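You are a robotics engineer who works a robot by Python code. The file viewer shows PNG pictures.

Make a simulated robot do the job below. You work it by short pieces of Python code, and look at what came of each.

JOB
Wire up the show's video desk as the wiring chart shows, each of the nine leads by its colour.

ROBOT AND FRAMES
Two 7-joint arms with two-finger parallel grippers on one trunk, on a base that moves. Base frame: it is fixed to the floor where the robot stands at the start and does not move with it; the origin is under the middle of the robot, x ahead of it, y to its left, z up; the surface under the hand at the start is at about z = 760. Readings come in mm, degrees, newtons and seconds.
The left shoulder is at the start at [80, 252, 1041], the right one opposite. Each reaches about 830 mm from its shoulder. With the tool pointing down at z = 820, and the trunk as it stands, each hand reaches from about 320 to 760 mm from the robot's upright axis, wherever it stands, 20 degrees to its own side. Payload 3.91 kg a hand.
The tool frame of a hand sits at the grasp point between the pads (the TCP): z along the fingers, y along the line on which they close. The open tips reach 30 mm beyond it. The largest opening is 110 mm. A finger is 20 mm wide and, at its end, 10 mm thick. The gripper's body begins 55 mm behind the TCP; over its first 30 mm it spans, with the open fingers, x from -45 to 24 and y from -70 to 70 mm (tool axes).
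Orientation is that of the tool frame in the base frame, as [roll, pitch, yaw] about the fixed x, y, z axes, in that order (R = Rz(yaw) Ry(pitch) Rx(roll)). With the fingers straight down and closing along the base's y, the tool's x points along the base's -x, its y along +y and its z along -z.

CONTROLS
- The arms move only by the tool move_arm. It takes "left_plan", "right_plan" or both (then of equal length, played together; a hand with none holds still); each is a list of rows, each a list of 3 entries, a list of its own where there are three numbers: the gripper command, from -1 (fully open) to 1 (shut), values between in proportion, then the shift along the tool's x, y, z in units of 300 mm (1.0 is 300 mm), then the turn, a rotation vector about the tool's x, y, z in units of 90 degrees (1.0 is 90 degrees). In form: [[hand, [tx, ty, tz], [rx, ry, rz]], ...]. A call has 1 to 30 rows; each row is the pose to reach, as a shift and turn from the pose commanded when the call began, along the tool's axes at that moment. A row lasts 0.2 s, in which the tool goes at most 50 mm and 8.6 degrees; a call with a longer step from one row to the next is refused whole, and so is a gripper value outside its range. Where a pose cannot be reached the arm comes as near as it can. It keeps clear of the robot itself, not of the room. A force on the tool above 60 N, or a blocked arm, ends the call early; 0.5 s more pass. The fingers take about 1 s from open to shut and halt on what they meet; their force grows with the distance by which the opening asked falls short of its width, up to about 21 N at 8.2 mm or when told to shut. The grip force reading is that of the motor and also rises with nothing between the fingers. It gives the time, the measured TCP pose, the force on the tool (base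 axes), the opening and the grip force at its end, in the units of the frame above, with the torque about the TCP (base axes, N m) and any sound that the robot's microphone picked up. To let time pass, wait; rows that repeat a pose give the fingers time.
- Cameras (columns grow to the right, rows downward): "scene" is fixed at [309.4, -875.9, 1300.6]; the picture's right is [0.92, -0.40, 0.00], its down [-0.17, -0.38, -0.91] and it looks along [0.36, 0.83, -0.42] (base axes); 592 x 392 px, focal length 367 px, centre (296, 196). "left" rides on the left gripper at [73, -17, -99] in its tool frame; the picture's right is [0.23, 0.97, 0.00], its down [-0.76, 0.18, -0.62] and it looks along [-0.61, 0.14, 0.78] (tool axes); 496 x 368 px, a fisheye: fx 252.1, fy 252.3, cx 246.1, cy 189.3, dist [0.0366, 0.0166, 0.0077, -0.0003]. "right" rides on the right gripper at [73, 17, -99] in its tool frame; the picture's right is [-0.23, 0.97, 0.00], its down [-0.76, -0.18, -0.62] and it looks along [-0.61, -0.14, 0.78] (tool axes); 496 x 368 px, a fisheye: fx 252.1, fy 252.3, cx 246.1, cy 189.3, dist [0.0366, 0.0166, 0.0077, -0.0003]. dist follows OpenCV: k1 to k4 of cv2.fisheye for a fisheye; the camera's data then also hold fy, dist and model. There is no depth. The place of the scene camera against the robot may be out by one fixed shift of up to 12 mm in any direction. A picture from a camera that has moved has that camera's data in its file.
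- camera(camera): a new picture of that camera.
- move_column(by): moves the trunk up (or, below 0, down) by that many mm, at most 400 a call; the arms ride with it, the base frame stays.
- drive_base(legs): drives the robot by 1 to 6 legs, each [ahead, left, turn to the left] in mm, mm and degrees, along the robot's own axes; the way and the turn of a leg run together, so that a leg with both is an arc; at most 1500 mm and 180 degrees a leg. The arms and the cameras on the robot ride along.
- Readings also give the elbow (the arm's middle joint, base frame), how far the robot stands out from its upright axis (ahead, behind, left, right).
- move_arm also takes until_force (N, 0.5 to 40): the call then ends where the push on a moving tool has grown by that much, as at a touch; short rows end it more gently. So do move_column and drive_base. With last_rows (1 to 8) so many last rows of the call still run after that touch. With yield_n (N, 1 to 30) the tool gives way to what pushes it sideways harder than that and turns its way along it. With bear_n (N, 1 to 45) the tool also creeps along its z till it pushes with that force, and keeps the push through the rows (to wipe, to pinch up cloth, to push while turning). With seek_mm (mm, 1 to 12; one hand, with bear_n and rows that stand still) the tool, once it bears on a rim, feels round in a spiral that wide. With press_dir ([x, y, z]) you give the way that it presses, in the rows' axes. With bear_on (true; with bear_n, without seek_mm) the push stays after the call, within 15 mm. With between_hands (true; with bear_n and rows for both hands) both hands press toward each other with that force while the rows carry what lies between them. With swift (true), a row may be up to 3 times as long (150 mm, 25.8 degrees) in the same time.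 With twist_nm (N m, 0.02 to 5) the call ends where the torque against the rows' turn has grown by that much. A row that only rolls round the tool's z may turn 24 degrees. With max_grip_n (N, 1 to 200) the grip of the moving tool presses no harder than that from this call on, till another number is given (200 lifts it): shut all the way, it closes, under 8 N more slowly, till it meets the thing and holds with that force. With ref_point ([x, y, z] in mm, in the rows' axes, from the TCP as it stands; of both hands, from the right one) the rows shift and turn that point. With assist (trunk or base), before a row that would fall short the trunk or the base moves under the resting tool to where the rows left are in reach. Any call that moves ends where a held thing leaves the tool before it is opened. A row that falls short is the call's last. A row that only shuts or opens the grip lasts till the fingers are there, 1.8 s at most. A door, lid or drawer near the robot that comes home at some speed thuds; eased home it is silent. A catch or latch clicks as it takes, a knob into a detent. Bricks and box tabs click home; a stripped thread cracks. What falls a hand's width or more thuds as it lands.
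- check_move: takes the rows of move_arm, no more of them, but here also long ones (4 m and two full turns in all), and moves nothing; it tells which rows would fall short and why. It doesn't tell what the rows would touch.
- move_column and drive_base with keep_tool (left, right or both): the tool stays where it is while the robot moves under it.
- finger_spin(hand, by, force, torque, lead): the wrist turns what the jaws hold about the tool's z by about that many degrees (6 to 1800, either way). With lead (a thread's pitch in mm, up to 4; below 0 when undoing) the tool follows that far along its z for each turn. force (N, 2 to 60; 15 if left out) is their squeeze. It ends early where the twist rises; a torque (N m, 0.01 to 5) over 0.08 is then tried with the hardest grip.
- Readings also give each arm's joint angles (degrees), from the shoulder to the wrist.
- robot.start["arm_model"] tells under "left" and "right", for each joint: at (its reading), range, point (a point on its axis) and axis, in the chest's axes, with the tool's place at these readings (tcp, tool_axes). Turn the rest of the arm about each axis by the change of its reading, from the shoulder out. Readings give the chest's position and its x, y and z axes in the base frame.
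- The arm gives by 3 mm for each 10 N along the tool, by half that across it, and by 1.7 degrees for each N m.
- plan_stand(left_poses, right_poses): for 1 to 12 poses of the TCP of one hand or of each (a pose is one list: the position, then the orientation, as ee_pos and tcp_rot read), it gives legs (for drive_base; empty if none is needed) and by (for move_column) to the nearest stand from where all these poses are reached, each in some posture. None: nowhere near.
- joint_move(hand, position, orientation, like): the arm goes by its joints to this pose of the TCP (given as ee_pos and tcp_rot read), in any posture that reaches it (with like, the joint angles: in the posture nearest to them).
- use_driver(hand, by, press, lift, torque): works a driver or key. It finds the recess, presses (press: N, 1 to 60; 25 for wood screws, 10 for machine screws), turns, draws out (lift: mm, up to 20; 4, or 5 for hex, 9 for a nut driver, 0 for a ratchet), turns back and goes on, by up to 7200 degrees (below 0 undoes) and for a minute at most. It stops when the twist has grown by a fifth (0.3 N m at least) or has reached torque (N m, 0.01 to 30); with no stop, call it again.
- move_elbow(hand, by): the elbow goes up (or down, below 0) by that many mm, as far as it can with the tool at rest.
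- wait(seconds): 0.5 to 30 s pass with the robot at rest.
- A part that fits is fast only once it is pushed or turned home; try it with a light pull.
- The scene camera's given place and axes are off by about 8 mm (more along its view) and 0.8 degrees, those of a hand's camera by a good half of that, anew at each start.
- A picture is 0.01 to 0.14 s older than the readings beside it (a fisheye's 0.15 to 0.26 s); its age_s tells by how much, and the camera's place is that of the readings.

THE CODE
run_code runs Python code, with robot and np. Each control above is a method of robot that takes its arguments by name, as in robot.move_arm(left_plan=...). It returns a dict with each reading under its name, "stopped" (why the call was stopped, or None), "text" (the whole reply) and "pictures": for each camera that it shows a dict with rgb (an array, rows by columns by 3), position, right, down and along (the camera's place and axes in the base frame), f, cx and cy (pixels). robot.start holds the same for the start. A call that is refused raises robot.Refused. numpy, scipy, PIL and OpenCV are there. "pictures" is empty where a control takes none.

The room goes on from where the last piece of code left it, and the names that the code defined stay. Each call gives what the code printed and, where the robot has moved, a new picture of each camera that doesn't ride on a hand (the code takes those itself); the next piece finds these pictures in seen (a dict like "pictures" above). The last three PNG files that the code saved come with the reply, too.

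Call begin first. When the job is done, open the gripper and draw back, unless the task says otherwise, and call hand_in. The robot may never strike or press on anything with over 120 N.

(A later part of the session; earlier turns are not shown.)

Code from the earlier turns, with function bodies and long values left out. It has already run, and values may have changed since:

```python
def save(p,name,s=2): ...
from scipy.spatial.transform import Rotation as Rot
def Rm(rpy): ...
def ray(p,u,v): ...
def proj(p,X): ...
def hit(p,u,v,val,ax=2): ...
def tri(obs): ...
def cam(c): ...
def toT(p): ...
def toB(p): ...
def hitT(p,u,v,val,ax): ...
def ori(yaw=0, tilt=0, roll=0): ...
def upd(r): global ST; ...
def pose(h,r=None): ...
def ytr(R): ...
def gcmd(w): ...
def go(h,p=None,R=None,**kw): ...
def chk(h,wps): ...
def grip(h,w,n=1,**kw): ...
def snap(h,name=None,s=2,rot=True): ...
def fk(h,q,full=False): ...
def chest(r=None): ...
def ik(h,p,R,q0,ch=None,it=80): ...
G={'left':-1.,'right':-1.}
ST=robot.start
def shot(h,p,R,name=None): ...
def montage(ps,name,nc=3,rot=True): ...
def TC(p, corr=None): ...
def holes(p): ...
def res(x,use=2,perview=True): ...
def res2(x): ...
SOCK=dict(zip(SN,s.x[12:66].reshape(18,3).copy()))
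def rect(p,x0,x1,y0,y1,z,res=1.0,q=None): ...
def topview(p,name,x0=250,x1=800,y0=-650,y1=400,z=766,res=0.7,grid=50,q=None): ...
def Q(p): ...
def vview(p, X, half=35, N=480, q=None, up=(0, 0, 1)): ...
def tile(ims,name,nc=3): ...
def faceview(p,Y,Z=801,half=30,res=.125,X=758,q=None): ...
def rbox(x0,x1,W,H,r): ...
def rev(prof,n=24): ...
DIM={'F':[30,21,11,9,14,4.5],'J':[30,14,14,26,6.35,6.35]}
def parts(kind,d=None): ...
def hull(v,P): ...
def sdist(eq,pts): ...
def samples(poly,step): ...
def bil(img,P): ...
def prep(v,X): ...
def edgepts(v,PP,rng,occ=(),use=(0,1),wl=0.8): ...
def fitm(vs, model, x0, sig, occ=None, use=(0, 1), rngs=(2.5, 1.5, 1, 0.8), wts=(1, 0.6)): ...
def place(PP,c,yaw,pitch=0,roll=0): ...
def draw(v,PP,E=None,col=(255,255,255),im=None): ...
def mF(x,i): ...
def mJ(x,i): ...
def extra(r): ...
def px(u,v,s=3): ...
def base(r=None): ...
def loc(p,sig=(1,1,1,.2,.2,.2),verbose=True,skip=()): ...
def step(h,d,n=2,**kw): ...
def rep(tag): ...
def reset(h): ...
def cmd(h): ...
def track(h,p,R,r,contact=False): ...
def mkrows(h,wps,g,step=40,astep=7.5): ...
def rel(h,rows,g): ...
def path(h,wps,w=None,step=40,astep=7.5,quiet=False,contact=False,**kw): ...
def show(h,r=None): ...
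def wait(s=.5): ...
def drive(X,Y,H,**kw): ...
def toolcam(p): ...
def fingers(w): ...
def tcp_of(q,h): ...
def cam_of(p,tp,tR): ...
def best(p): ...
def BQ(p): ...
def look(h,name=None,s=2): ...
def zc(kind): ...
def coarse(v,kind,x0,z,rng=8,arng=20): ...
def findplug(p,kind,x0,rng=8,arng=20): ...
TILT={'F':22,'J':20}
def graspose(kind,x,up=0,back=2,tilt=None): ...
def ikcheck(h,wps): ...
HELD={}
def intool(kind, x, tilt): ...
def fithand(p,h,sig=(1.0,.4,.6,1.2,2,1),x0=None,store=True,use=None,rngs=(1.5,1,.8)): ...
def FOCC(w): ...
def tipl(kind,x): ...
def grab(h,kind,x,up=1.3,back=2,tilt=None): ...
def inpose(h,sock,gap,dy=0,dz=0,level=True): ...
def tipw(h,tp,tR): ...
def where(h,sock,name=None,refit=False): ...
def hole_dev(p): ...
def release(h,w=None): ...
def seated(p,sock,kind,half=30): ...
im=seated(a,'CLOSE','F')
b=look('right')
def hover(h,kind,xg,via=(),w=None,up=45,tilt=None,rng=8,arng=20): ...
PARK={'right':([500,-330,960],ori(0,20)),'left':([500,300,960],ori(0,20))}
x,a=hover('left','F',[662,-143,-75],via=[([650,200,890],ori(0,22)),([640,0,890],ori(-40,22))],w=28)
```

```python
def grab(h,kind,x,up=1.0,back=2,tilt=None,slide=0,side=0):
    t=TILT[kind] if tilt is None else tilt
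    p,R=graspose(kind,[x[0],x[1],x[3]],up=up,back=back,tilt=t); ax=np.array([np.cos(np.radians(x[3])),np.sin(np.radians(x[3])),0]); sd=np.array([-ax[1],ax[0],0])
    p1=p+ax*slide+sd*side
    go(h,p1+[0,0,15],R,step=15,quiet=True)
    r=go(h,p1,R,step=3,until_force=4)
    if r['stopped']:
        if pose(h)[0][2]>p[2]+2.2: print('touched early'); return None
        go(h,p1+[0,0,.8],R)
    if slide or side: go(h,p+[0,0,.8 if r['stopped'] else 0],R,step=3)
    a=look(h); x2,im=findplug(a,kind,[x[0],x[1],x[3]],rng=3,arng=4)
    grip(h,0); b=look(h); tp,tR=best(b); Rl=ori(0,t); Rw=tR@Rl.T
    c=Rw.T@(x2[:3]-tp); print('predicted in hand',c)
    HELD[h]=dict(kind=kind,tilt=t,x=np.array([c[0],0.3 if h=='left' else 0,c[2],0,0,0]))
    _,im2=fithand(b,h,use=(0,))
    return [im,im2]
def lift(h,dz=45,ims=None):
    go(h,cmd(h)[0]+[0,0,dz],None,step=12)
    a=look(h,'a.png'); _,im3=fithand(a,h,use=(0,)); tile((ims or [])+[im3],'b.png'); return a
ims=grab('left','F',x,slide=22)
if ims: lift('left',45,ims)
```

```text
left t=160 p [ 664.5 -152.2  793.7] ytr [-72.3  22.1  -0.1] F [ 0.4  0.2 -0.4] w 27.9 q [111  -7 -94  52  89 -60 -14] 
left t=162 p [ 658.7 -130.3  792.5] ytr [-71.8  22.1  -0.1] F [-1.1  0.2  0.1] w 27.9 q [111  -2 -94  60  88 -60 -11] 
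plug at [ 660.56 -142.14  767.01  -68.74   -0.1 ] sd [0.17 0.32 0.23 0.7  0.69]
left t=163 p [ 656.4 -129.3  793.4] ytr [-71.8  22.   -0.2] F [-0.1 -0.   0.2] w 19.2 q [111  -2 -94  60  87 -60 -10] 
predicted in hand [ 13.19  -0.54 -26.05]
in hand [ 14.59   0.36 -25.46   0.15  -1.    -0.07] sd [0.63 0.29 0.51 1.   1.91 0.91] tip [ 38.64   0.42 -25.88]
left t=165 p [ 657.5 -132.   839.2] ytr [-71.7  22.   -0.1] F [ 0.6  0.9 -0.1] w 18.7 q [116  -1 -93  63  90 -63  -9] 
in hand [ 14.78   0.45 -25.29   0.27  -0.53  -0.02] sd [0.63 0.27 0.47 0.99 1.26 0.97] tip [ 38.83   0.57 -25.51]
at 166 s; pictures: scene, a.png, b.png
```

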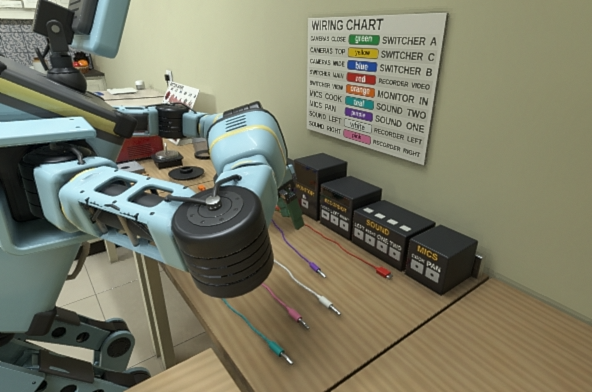

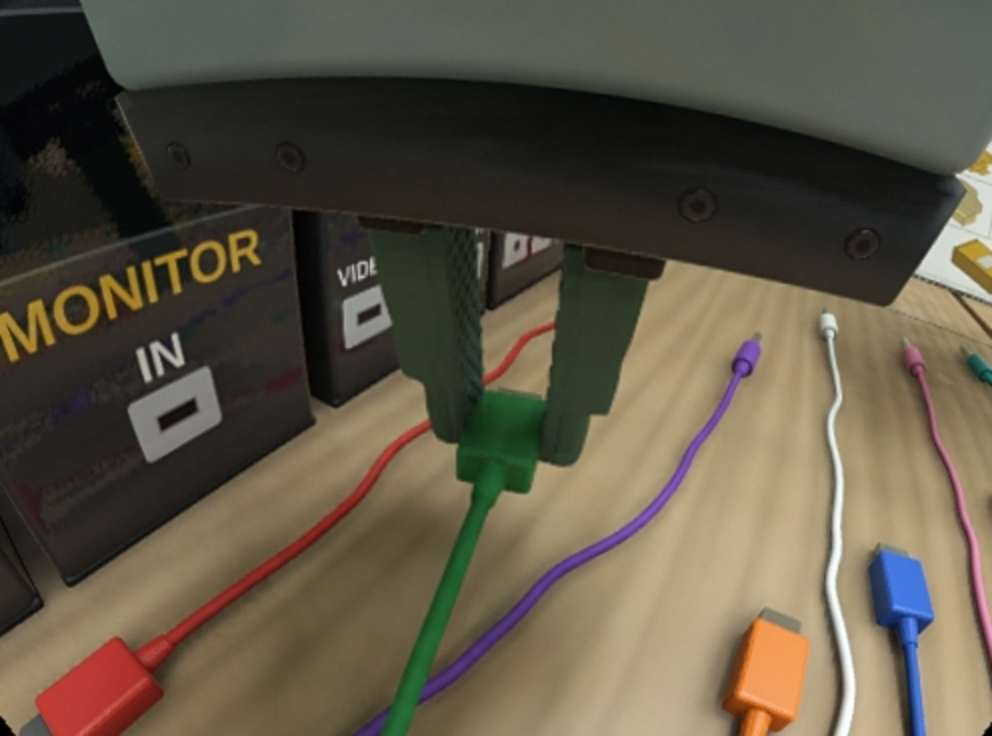

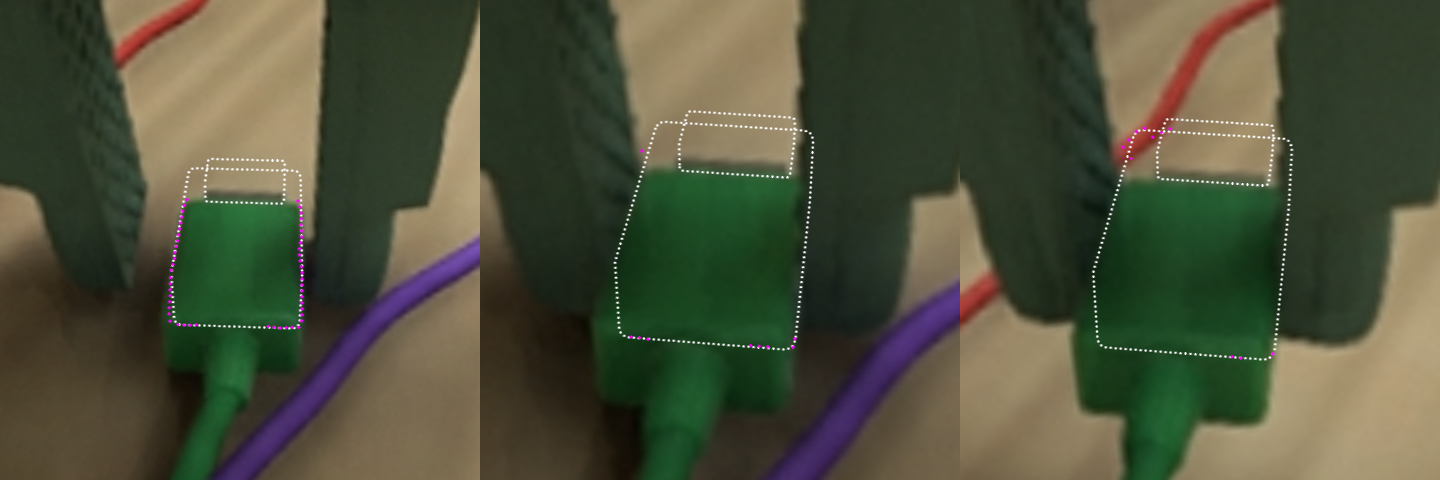

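```python
def putdown(h,xy,yaw,w=34,dzc=0):
    H=HELD[h]; p,R=graspose(H['kind'],[xy[0],xy[1],yaw],up=1.3+dzc,tilt=H['tilt'])
    go(h,[p[0],p[1],max(cmd(h)[0][2],p[2]+30)],R,step=20,astep=6,quiet=True)
    go(h,p+[0,0,10],R,step=12,quiet=True); go(h,p,R,step=2,until_force=3)
    grip(h,w); go(h,cmd(h)[0]+[0,0,40],None,step=12)
putdown('left',(612,-90),-72)
a=look('left','a.png'); x,im=findplug(a,'F',[609,-81,-72],rng=12); tile([im],'b.png',1)
```

```text
left t=170 p [608.6 -78.3 792.8] ytr [-71.9  22.   -0.2] F [ 0.3 -0.9 -0.5] w 18.7 q [113  12 -97  84  82 -58   2] 
left t=170 p [608.4 -78.5 792.7] ytr [-71.8  21.9   0.4] F [-0.2 -0.3  0.1] w 34.1 q [113  11 -97  84  82 -59   2] 
left t=171 p [608.2 -77.9 832.5] ytr [-71.9  21.9   0.4] F [ 0.1  0.9 -0.8] w 34.1 q [117  12 -96  86  85 -62   3] 
plug at [610.53 -80.9  766.96 -70.3   -0.4 ] sd [0.11 0.2  0.23 0.33 0.49]
at 172 s; pictures: scene, a.png, b.png
```

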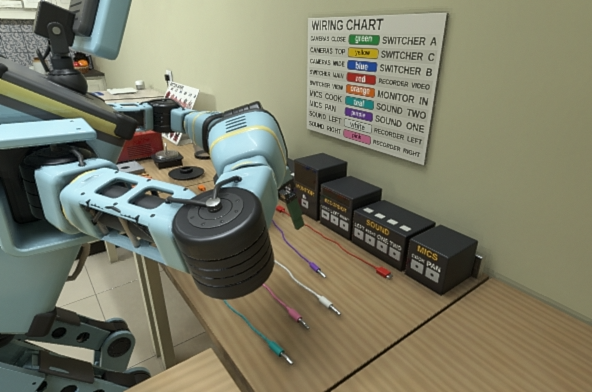

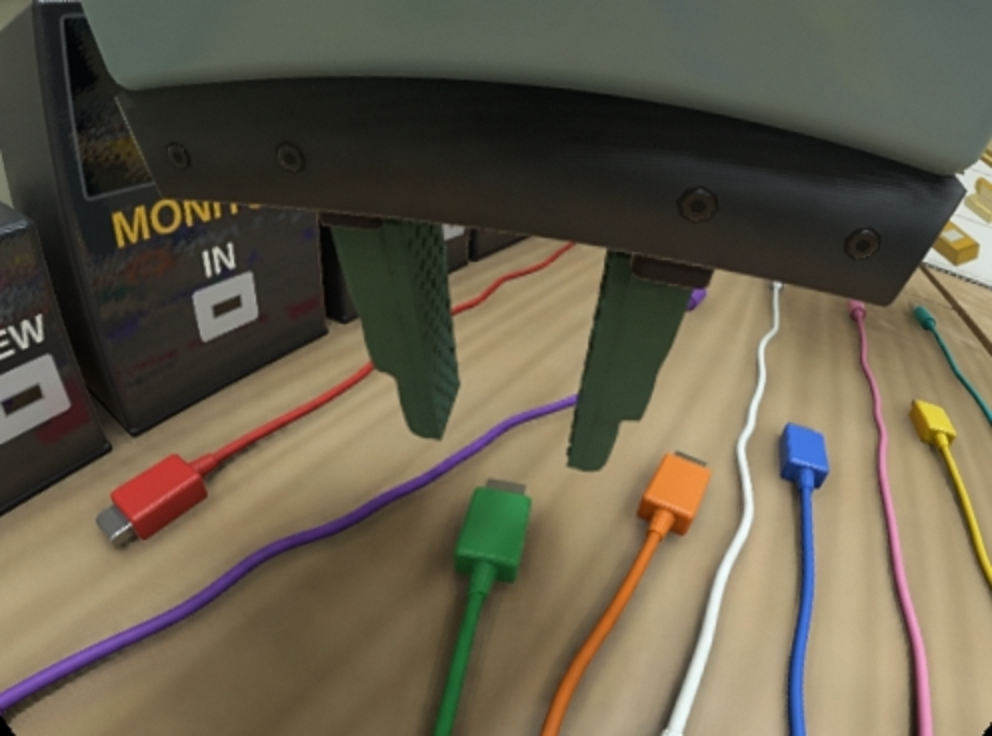

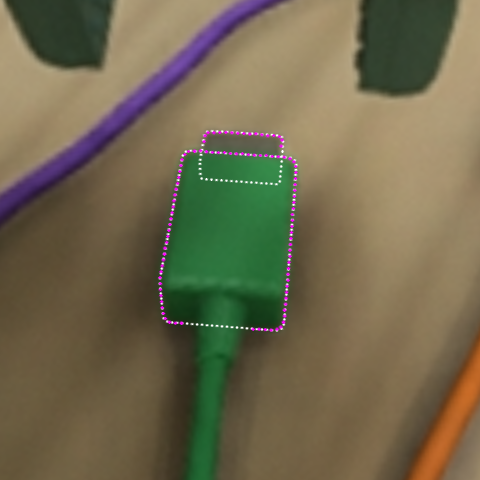

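```python
def grab(h,kind,x,up=1.0,back=2,tilt=None,slide=0,side=0):
    t=TILT[kind] if tilt is None else tilt
    p,R=graspose(kind,[x[0],x[1],x[3]],up=up,back=back,tilt=t); ax=np.array([np.cos(np.radians(x[3])),np.sin(np.radians(x[3])),0]); sd=np.array([-ax[1],ax[0],0])
    p1=p+ax*slide+sd*side
    go(h,p1+[0,0,15],R,step=15,quiet=True)
    r=go(h,p1,R,step=3,until_force=4)
    if r['stopped']:
        if pose(h)[0][2]>p[2]+2.2: print('touched early'); look(h,'a.png'); return None
        go(h,p1+[0,0,.8],R)
    if slide: go(h,p+[0,0,.8 if r['stopped'] else 0],R,step=3)
    a=look(h); x2,im=findplug(a,kind,[x[0],x[1],x[3]],rng=12 if slide else 4,arng=8)
    if abs((x2[:3]-x[:3])@ax)>3: print('plug has moved'); tile([im],'b.png',1); return None
    grip(h,0); b=look(h); tp,tR=best(b); Rl=ori(0,t); Rw=tR@Rl.T
    c=Rw.T@(x2[:3]-tp); print('predicted in hand',c)
    HELD[h]=dict(kind=kind,tilt=t,x=np.array([c[0],0.3 if h=='left' else 0,c[2],0,0,0]))
    _,im2=fithand(b,h,use=(0,))
    return [im,im2]
def carry(h,sock,via=(),gap=20):
    p,R=inpose(h,sock,gap)
    wps=list(via)+[(p+[-12,0,15],R),(p,R)]
    if ikcheck(h,wps)>0.02: print('IK doubtful'); chk(h,wps); return None
    path(h,wps,step=20,astep=6)
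    return where(h,sock,'a.png',True)
ims=grab('left','F',x)
if ims:
    a=lift('left',45); ims.append(fithand(a,'left',use=(0,),store=False)[1])
    a=carry('left','A',via=[([620,40,850],ori(-40,22)),([650,130,850],ori(-10,22))]); tile(ims+[a['im']],'b.png',4)
```

```text
left t=174 p [605.8 -68.4 793.2] ytr [-70.5  22.3   0.2] F [ 0.1 -0.2  0.1] w 34.1 q [114  13 -98  86  81 -57   4] 
plug at [609.82 -81.78 767.03 -70.06  -0.24] sd [0.15 0.29 0.22 0.37 0.44]
left t=175 p [605.9 -68.5 793.4] ytr [-70.3  21.8  -0.1] F [-0.   0.2 -0.1] w 19.1 q [114  13 -98  86  82 -58   4] 
predicted in hand [ 14.11  -1.87 -25.82]
in hand [ 14.04   0.34 -25.76  -0.28   0.39  -0.07] sd [0.56 0.17 0.44 0.69 0.75 0.8 ] tip [ 38.09   0.22 -25.6 ]
left t=177 p [605.8 -67.2 838.8] ytr [-70.3  21.8  -0.1] F [1.2 0.2 0.1] w 19.1 q [117  14 -95  88  84 -62   4] 
in hand [ 14.25   0.29 -25.84  -0.47   0.31  -0.2 ] sd [0.56 0.17 0.44 0.69 0.76 0.82] tip [ 38.3    0.09 -25.71]
in hand [ 14.34   0.32 -25.91  -0.59   0.35  -0.27] sd [0.56 0.17 0.44 0.7  0.76 0.81] tip [ 38.39   0.07 -25.77]
ik left worst 0.000 [119  34 -99  90  68 -69  61] elbow [ 434.  397. 1059.]
left t=181 p [699.9 165.1 826.9] ytr [ 0.4 22.   0.2] F [ 0.2  0.4 -0.6] w 19.1 q [119  34 -99  90  68 -68  62] 
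in hand [ 14.28   0.44 -25.85  -0.35   0.58  -0.14] sd [0.56 0.17 0.44 0.7  0.76 0.8 ] tip [ 38.33   0.29 -25.6 ]
tip-socket seen [-20.54   0.43   0.2 ] read [-19.83  -0.26   0.6 ] cmd [-19.86   0.07   0.17] F [ 0.3  0.2 -0.2] w 19.1
at 181 s; pictures: scene, a.png, b.png
```

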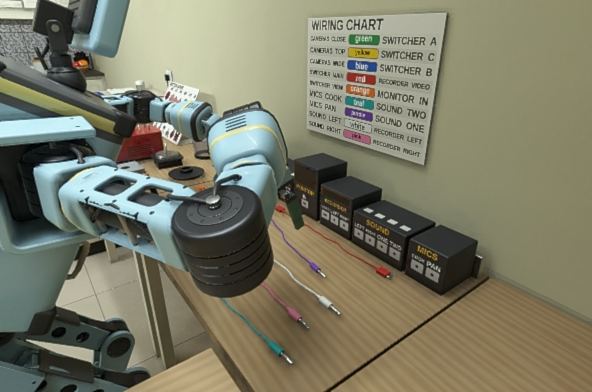

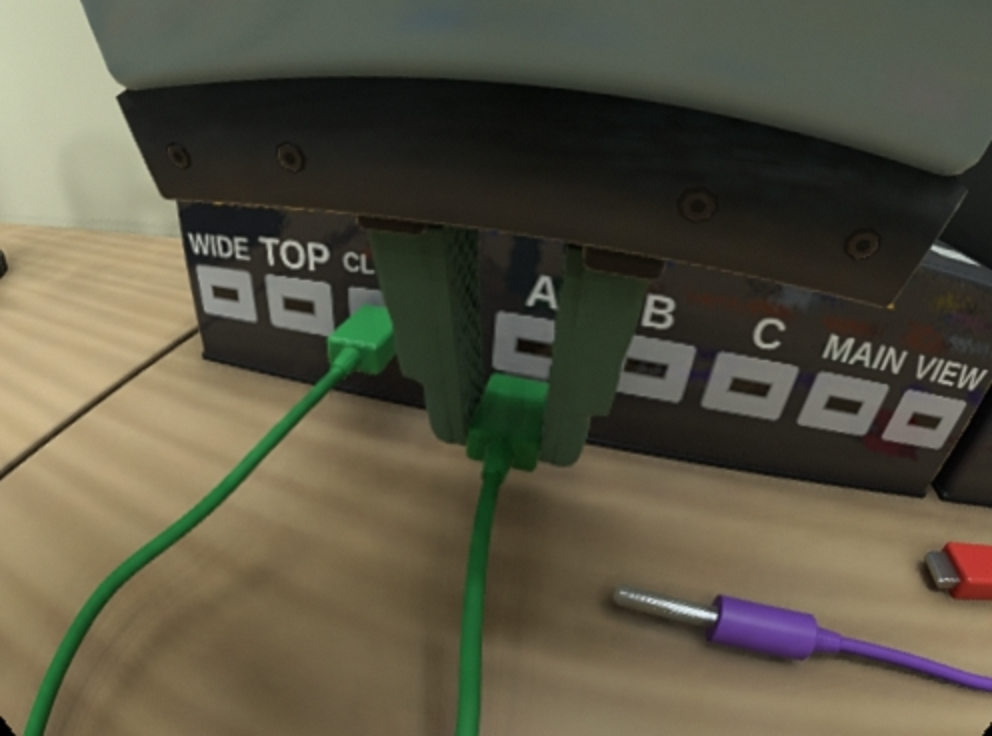

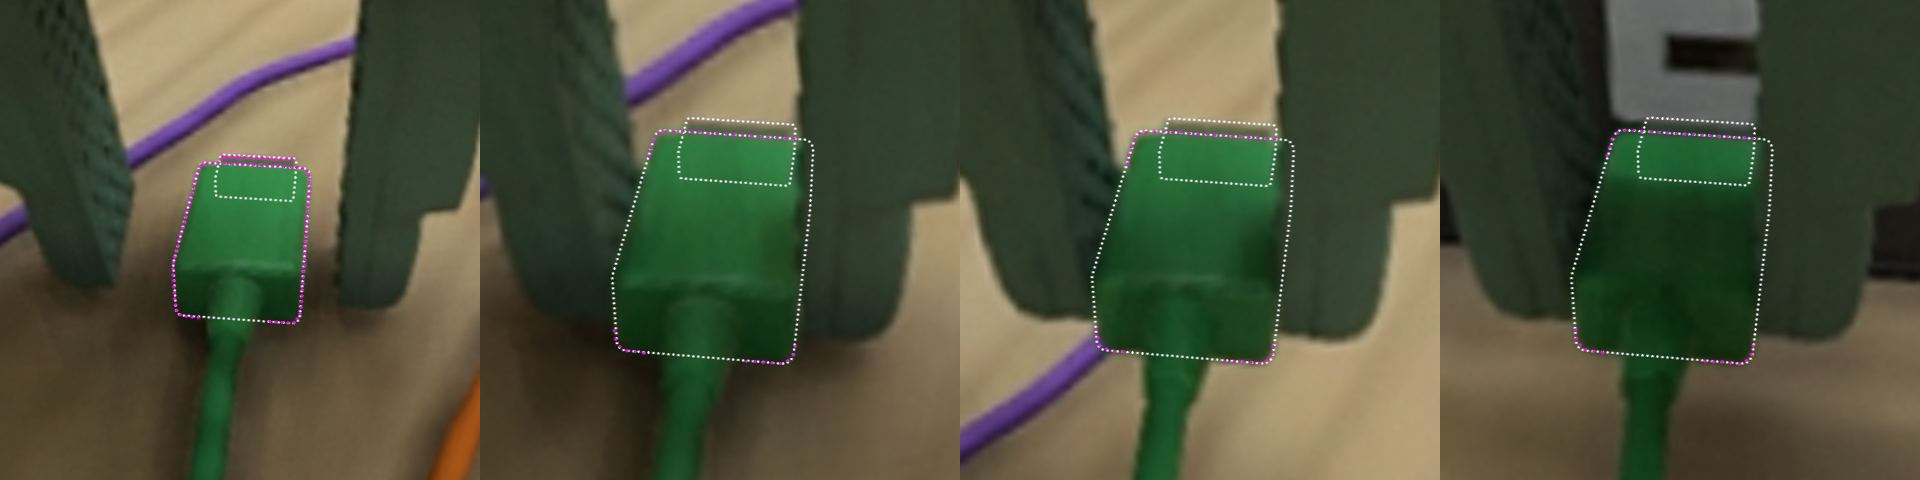

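```python
def insert(h,sock,dy=0,dz=0,fmax=18,quiet=False):
    kind=HELD[h]['kind']; full=DIM[kind][3]
    p,R=inpose(h,sock,4,dy,dz); go(h,p,R,step=8,quiet=True)
    a=where(h,sock); off=(a['e']-a['er'])*0.5; off[0]=0
    g=-2.0; ok=False
    for i in range(22):
        p,_=inpose(h,sock,g,dy,dz); r=go(h,p-off,R,step=1.5,contact=True,quiet=True)
        a=where(h,sock); F=-toT(ST[h+'_mean force'])[0]; d=a['e'][0]
        if r['stopped']: print(r['stopped']); break
        if F>9 and d<1.6: print('on the rim'); break
        if F>fmax: ok=d>full-2.0; break
        g-=2.0 if (kind=='F' or F>7 or d<3 or d>full-8) else 4.0
    a=where(h,sock,'a.png',True); print('seated' if ok else 'NOT seated'); return ok,a
def finish(h,sock,w=None):
    kind=HELD[h]['kind']; release(h,w); a=look(h,'a.png'); loc(a); return seated(a,sock,kind)
ok,a=insert('left','A'); ims=[a['im']]
if ok: ims.append(finish('left','A'))
tile(ims,'b.png',2)
```

```text
tip-socket seen [-5.9   0.15  0.04] read [-5.56 -0.37  0.74] cmd [-4.23 -0.02  0.12] F [ 0.3  0.  -0.2] w 19.1
tip-socket seen [ 0.59 -0.13  0.66] read [1.4  0.92 0.1 ] cmd [ 2.   -0.26  0.35] F [-1.5 -0.1 -0.6] w 19.1
tip-socket seen [1.61 0.38 0.66] read [2.51 0.63 1.13] cmd [ 4.   -0.26  0.35] F [-3.3 -0.4  0. ] w 19.1
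tip-socket seen [2.36 0.3  0.65] read [ 3.23 -0.14  0.38] cmd [ 6.   -0.26  0.35] F [-5.7  0.6  0.2] w 19.1
tip-socket seen [4.11 0.17 0.63] read [4.8  0.14 0.44] cmd [ 8.   -0.26  0.35] F [-9.6  0.4  0.9] w 19.1
tip-socket seen [4.83 0.15 0.62] read [ 5.43 -0.14  0.64] cmd [10.   -0.26  0.35] F [-11.9   0.1   0.6] w 19.1
   >> heard: snap
tip-socket seen [8.44 0.14 0.59] read [ 9.01 -0.18 -0.42] cmd [12.   -0.26  0.35] F [-8.9  0.8  0.1] w 19.1
tip-socket seen [8.85 0.13 0.55] read [ 9.57  0.23 -0.19] cmd [14.   -0.26  0.35] F [-12.5   0.6   0.6] w 19.1
tip-socket seen [8.89 0.08 0.55] read [10.32 -0.36  0.6 ] cmd [16.   -0.26  0.35] F [-16.7   2.4   1.2] w 19.1
tip-socket seen [9.48 0.12 0.54] read [10.61  0.63  0.59] cmd [18.   -0.26  0.35] F [-20.3   3.3   1.3] w 19.1
in hand [ 13.88   0.42 -25.83  -0.4    1.66  -0.15] sd [0.55 0.17 0.44 0.69 0.8  0.81] tip [ 37.92   0.26 -25.14]
tip-socket seen [9.11 0.07 1.  ] read [10.21  0.59  1.05] cmd [17.6  -0.3   0.82] F [-20.2   3.3   1.6] w 19.1
seated
left t=195 p [731.  166.4 828.5] ytr [ 0.4 21.1  0.5] F [-8.   1.2 -0.2] w 19.1 q [118  30 -98  80  71 -68  55] 
left t=199 p [709.5 166.7 876.8] ytr [ 0.3 21.4  0. ] F [-0.8  0.6 -0.2] w 28.0 q [122  34 -95  88  72 -73  58] 
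loc ['VIEW', 'MAIN', 'C', 'B', 'TOP', 'WIDE'] rms 0.20 dcam [-1.08 -0.47 -0.39  0.02  0.22  0.03] tool true-read [-0.43 -0.74 -0.2 ]
A gap -0.4 [ 0.04  0.11 -0.43 -0.67 -1.18] sd 0.4
at 199 s; pictures: scene, a.png, b.png
```

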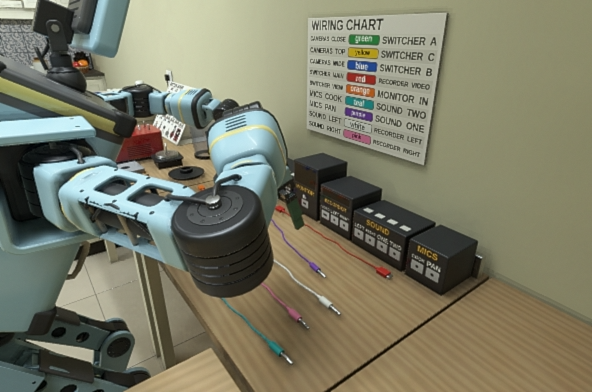

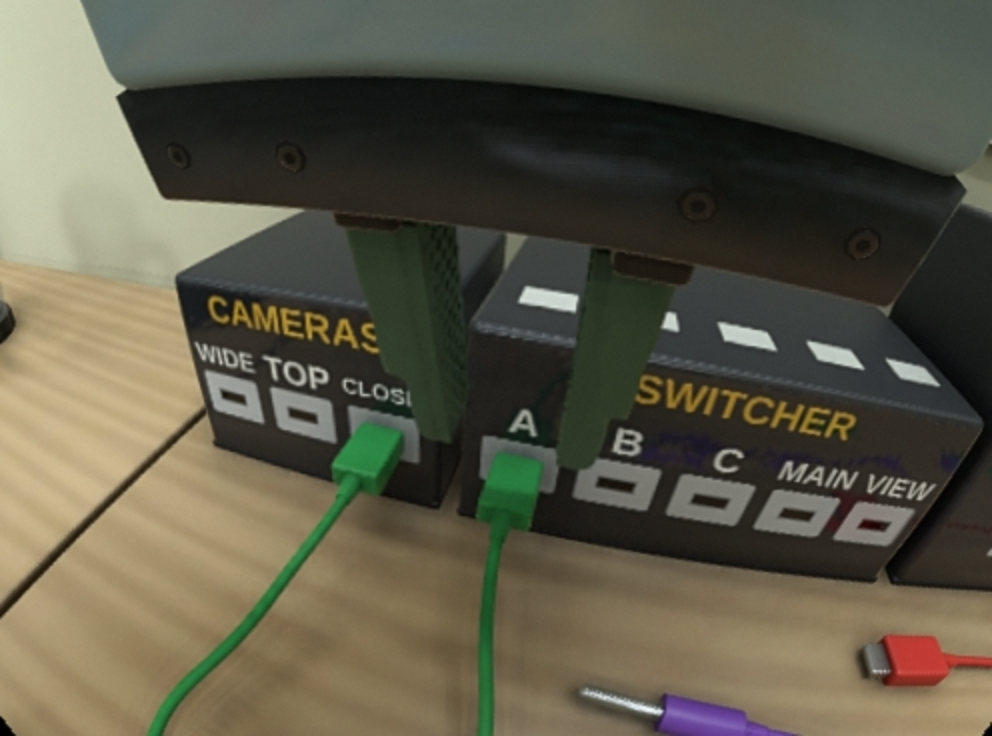

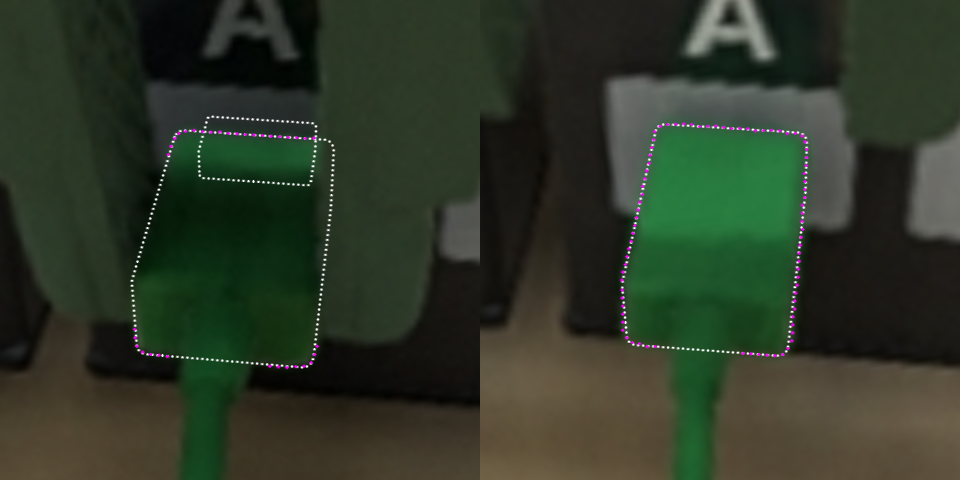

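```python
path('left',[([640,170,920],ori(0,20)),([500,170,960],ori(0,8))])
a=look('left'); topview(a,'b.png',400,780,-200,380,res=.5,q=BQ(a))
wps=[([560,-220,1050],ori(0,45)),([680,-190,1240],ori(0,70))]
if ikcheck('right',wps)<0.02:
    path('right',wps,w=110); b=look('right','a.png',3)
    path('right',[([560,-220,1050],ori(0,45)),PARK['right']])
```

```text
left t=201 p [500.5 170.1 961.9] ytr [ 0.1  8.3 -0. ] F [0.8 0.2 1.3] w 28.0 q [131  48 -87 126  93 -93  78] 
ik right worst 0.000 [139  38 -70 106  47 -86  63] elbow [ 408. -451. 1170.]
right t=204 p [ 679.4 -191.9 1240.1] ytr [ 0.2 70.   0.1] F [0.7 0.  0.4] w 110.0 q [138  38 -71 107  47 -86  63] 
right t=207 p [ 498.6 -331.   958.3] ytr [ 0.3 20.   0.4] F [ 0.9 -0.2 -0.3] w 110.0 q [116  74 -71 135  82 -90  59]
at 207 s; pictures: scene, b.png, a.png
```

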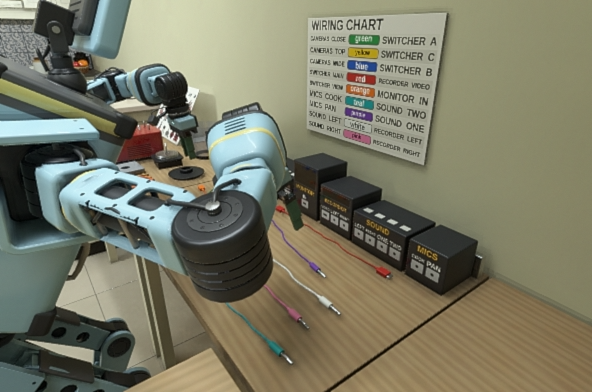

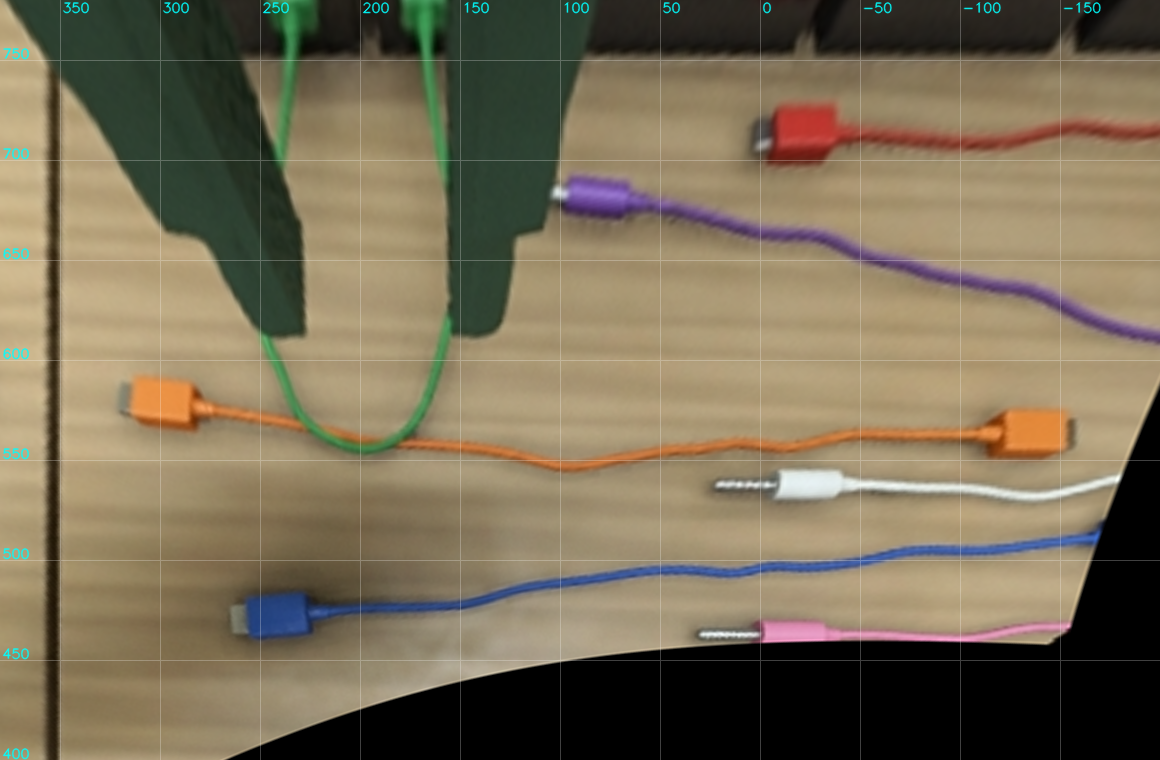

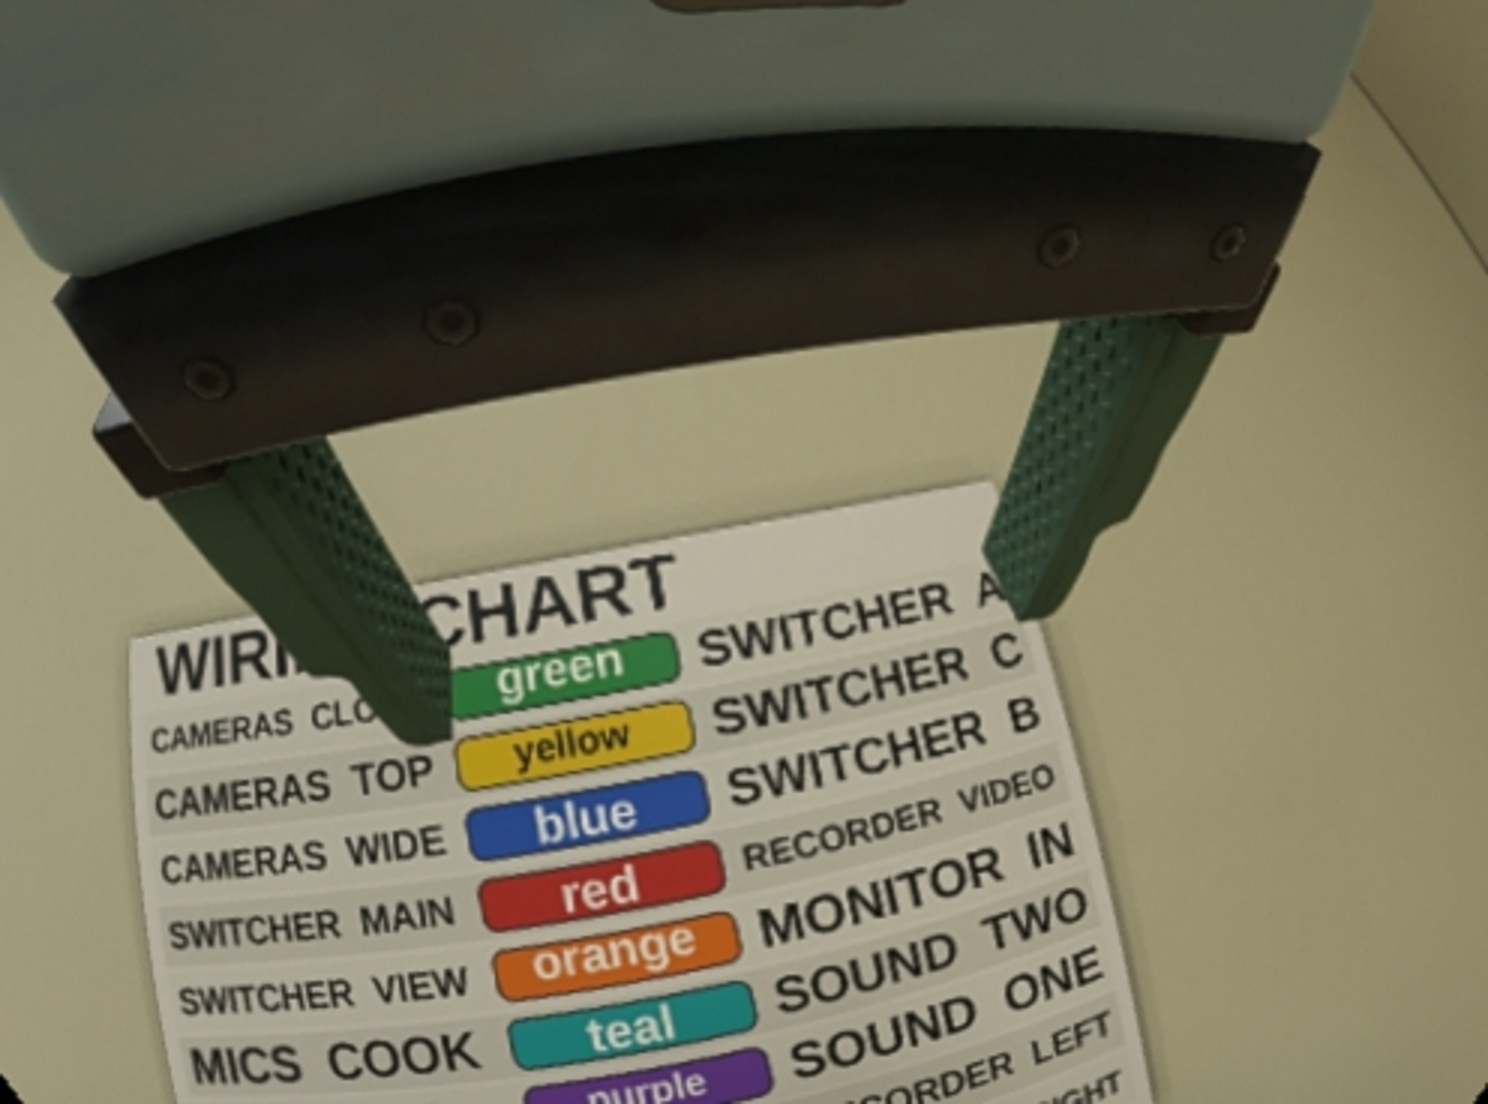

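```python
def chest_at(X,Y,H):
    cp,cR=chest(); b=base(); Rz=Rot.from_euler('z',H-b[2],degrees=True).as_matrix()
    return Rz@(cp-[b[0],b[1],0])+[X,Y,0],Rz@cR
def reach(st,items):
    for h,p,R,n in items:
        q,e,el=ik(h,p,R,ST[h+'_joint angles'],ch=chest_at(*st),it=150); print('  ',st,n,h,'%.3f'%e,np.round(q).astype(int),np.round(el))
items=[('right',SOCK['PAN']+[-22,0,27],ori(0,20),'PAN'),('right',SOCK['RLEFT']+[-22,0,27],ori(0,20),'RLEFT'),('right',*graspose('J',[597,-346,-94]),'puR'),('right',*graspose('J',[650,-130,80]),'puL'),('left',*graspose('J',[678,78,82]),'puL0'),('right',*graspose('J',[678,78,82]),'puL0')]
for st in [(70,-16,0),(80,-90,-6),(90,-110,-10)]: reach(st,items)
```

```text
(70, -16, 0) PAN right 0.000 [107  52 -77  53  82 -67  -1] [ 365. -516. 1029.]
   (70, -16, 0) RLEFT right 0.000 [108  32 -81  78  64 -76  47] [ 434. -423. 1014.]
   (70, -16, 0) puR right 0.000 [ 101   45  -80   96   64 -103  143] [ 384. -486.  993.]
   (70, -16, 0) puL right 0.000 [105  34 -83  86  86 -69 -30] [ 425. -430.  995.]
   (70, -16, 0) puL0 left 0.000 [ 116    5 -101   61   77  -93  139] [ 476.  234. 1037.]
   (70, -16, 0) puL0 right 0.001 [107  -2 -84  53  84 -69 -30] [ 465. -231.  997.]
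   (80, -90, -6) PAN right 0.001 [108  42 -78  60  76 -69  12] [ 364. -579. 1022.]
   (80, -90, -6) RLEFT right 0.001 [110  14 -83  68  63 -77  50] [ 444. -434. 1014.]
   (80, -90, -6) puR right 0.000 [ 102   27  -81   90   62 -107  148] [ 405. -506.  978.]
   (80, -90, -6) puL right 0.000 [106  15 -85  76  84 -70 -27] [ 437. -440.  992.]
   (80, -90, -6) puL0 left 0.000 [ 116   28 -101   83   76  -93  144] [ 498.  249. 1045.]
   (80, -90, -6) puL0 right 0.092 [109 -22 -90  34  91 -63 -35] [ 431. -229. 1012.]
   (90, -110, -10) PAN right 0.001 [109  36 -78  60  74 -69  14] [ 365. -590. 1020.]
   (90, -110, -10) RLEFT right 0.000 [110   5 -84  63  63 -76  49] [ 441. -431. 1015.]
   (90, -110, -10) puR right 0.000 [ 102   19  -81   87   61 -108  148] [ 406. -507.  975.]
   (90, -110, -10) puL right 0.000 [106   7 -86  71  84 -70 -27] [ 434. -438.  991.]
   (90, -110, -10) puL0 left 0.000 [ 117   39 -101   92   75  -93  147] [ 512.  257. 1048.]
   (90, -110, -10) puL0 right 0.259 [111 -22 -99  40  96 -55 -28] [ 427. -273.  997.]
at 207 s; pictures: none, as the robot has not moved
```

```python
go('left',*PARK['left'])
x,a=hover('right','J',[597,-346,-94],via=[([560,-330,920],ori(-45,20))])
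```

```text
left t=209 p [500.4 301.3 961.8] ytr [-0.  20.   0.1] F [-0.2  0.4  1.4] w 28.0 q [130  76 -86 134  83 -87  59] 
ik right worst 0.000 [ 106   46  -80   99   68 -107  143] elbow [ 387. -490. 1016.]
right t=213 p [ 596.5 -332.1  836.5] ytr [-93.7  20.2  -0.1] F [-0.   0.3  0.4] w 27.9 q [ 110   46  -85   98   70 -104  144] 
plug at [ 597.11 -340.36  768.13  -95.81    0.17] sd [0.07 0.28 0.24 0.37 0.65]
at 213 s; pictures: scene, a.png, b.png
```

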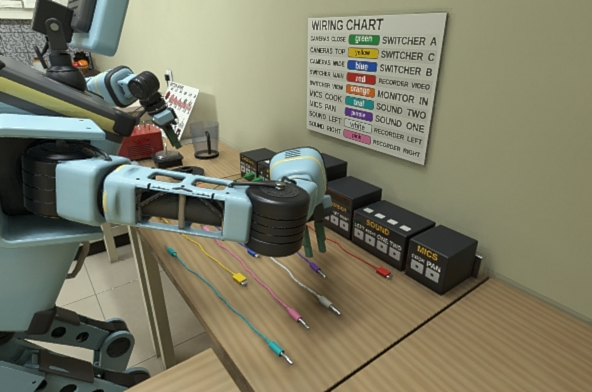

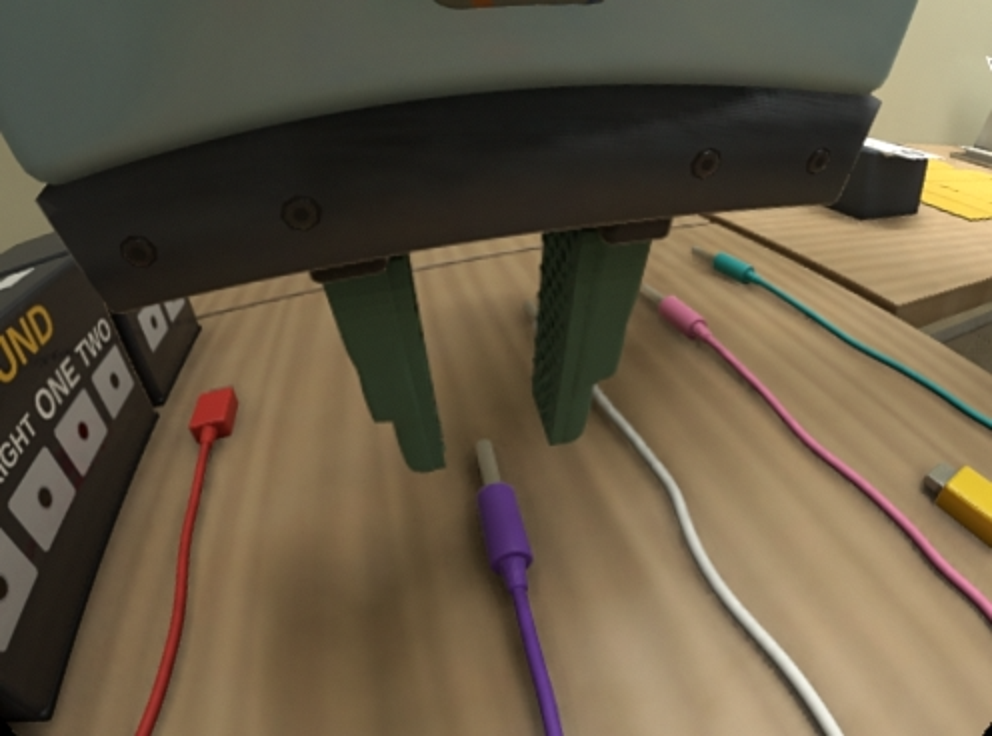

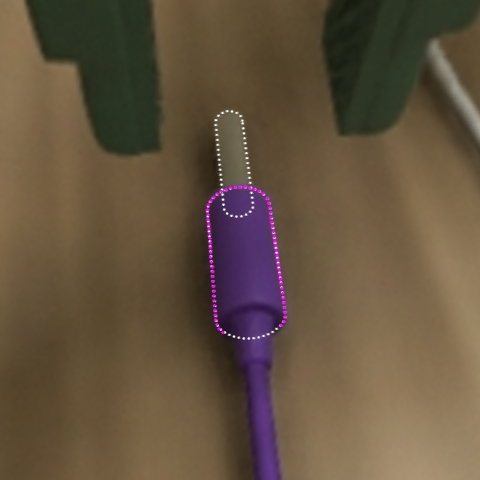

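```python
ims=grab('right','J',x)
if ims: a=lift('right',45,ims)
```

```text
right t=216 p [ 599.9 -328.6  794.1] ytr [-96.1  19.8   0. ] F [ 1.   0.6 -0.1] w 27.9 q [ 105   44  -86   95   67 -100  146] 
plug at [ 598.2  -340.65  768.22  -95.08    0.25] sd [0.1  0.38 0.23 0.41 0.61]
right t=217 p [ 599.9 -328.6  794.1] ytr [-96.   19.8   0. ] F [-0.1  0.2  0.4] w 12.5 q [ 105   44  -86   95   67 -100  146] 
predicted in hand [ 11.91   0.31 -25.75]
in hand [ 11.9    0.24 -25.78  -0.4    0.38   0.02] sd [0.58 0.16 0.47 0.63 1.17 1.  ] tip [ 56.4   -0.08 -25.49]
right t=218 p [ 597.3 -328.2  839.9] ytr [-96.   19.7   0. ] F [-0.1  0.   0.1] w 12.5 q [ 110   46  -85   98   71 -105  146] 
in hand [ 12.07   0.46 -25.78   0.25   0.42   0.01] sd [0.57 0.16 0.47 0.64 1.13 1.  ] tip [ 56.57   0.65 -25.45]
at 219 s; pictures: scene, a.png, b.png
```

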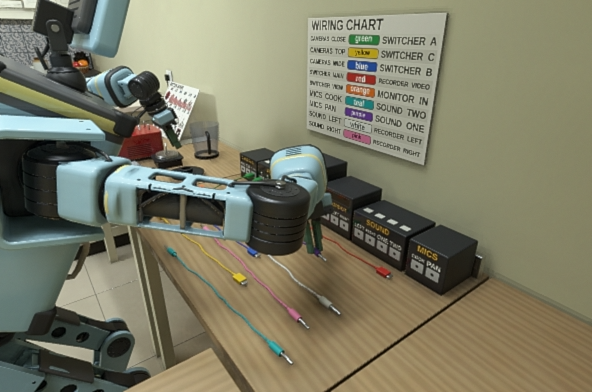

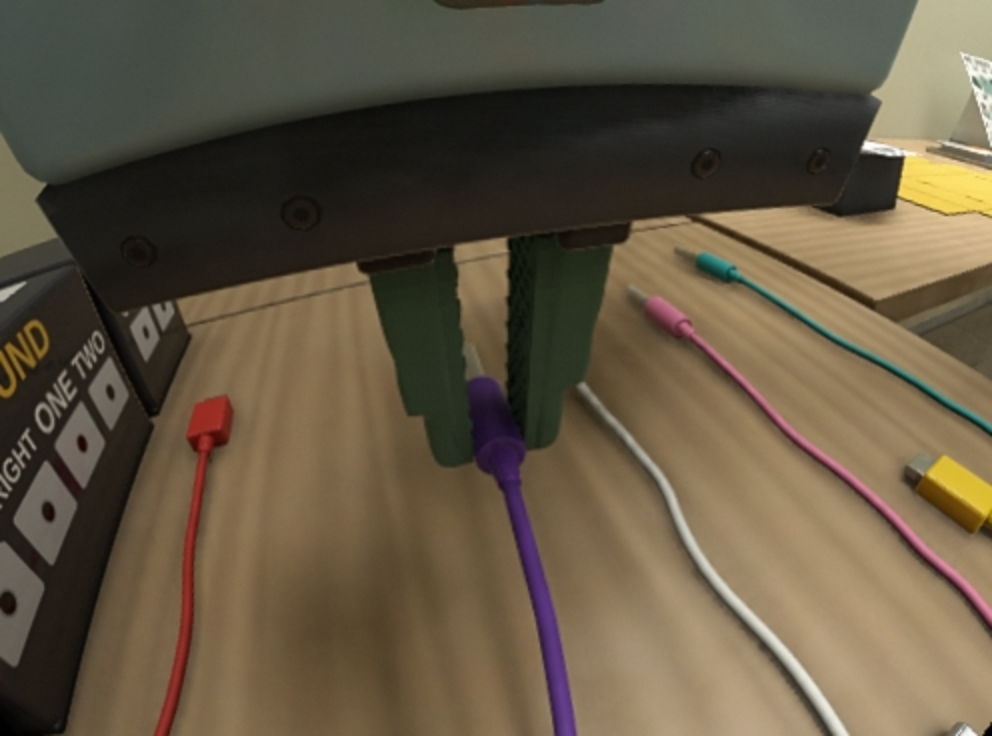

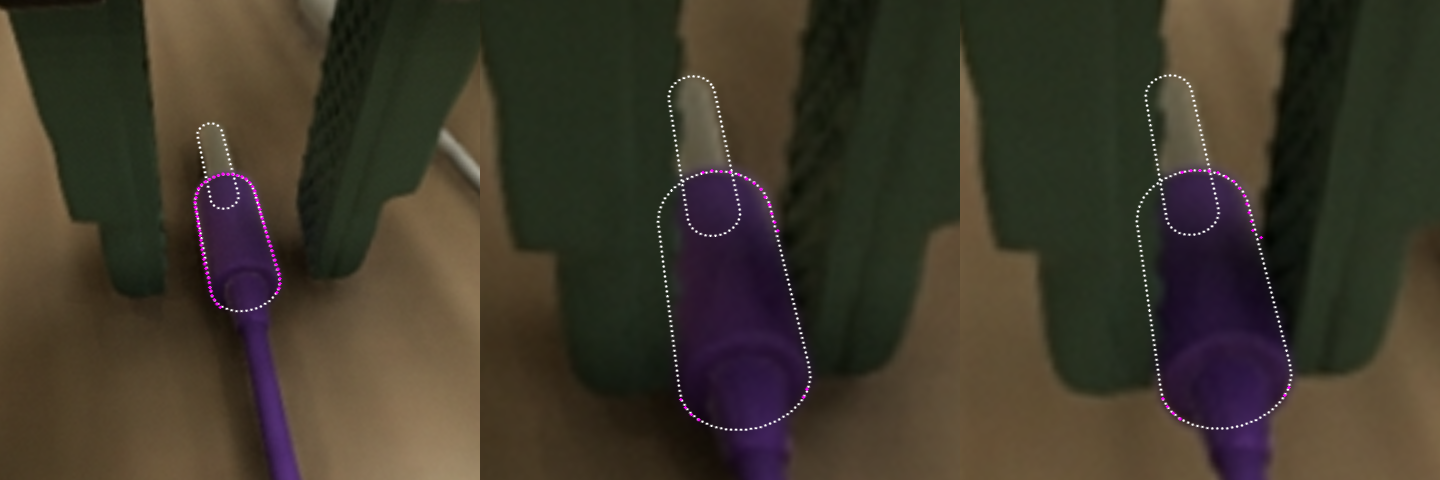

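```python
a=carry('right','PAN',via=[([605,-470,840],ori(-80,20)),([635,-545,840],ori(-35,20))],gap=14)
_,im=fithand(a,'right',use=(0,1),store=False); tile([a['im'],im],'b.png',2)
```

```text
ik right worst 0.001 [110  63 -85  69  85 -64   7] elbow [ 318. -553. 1046.]
right t=224 p [ 688.3 -548.3  827.9] ytr [-0.5 19.8 -0.1] F [-0.6 -0.6 -0.6] w 12.5 q [110  63 -85  70  84 -64   8] 
in hand [ 11.99   0.29 -25.68  -0.71   1.27   0.02] sd [0.58 0.16 0.47 0.65 1.22 1.  ] tip [ 56.47  -0.26 -24.7 ]
tip-socket seen [-12.71   0.36   0.82] read [-13.29  -0.85   0.76] cmd [-13.93  -0.98   0.77] F [0.1 0.3 0. ] w 12.5
in hand [ 11.98   0.29 -25.68  -0.61   1.77   0.03] sd [0.58 0.15 0.46 0.54 1.14 1.  ] tip [ 56.45  -0.18 -24.3 ]
at 225 s; pictures: scene, a.png, b.png
```

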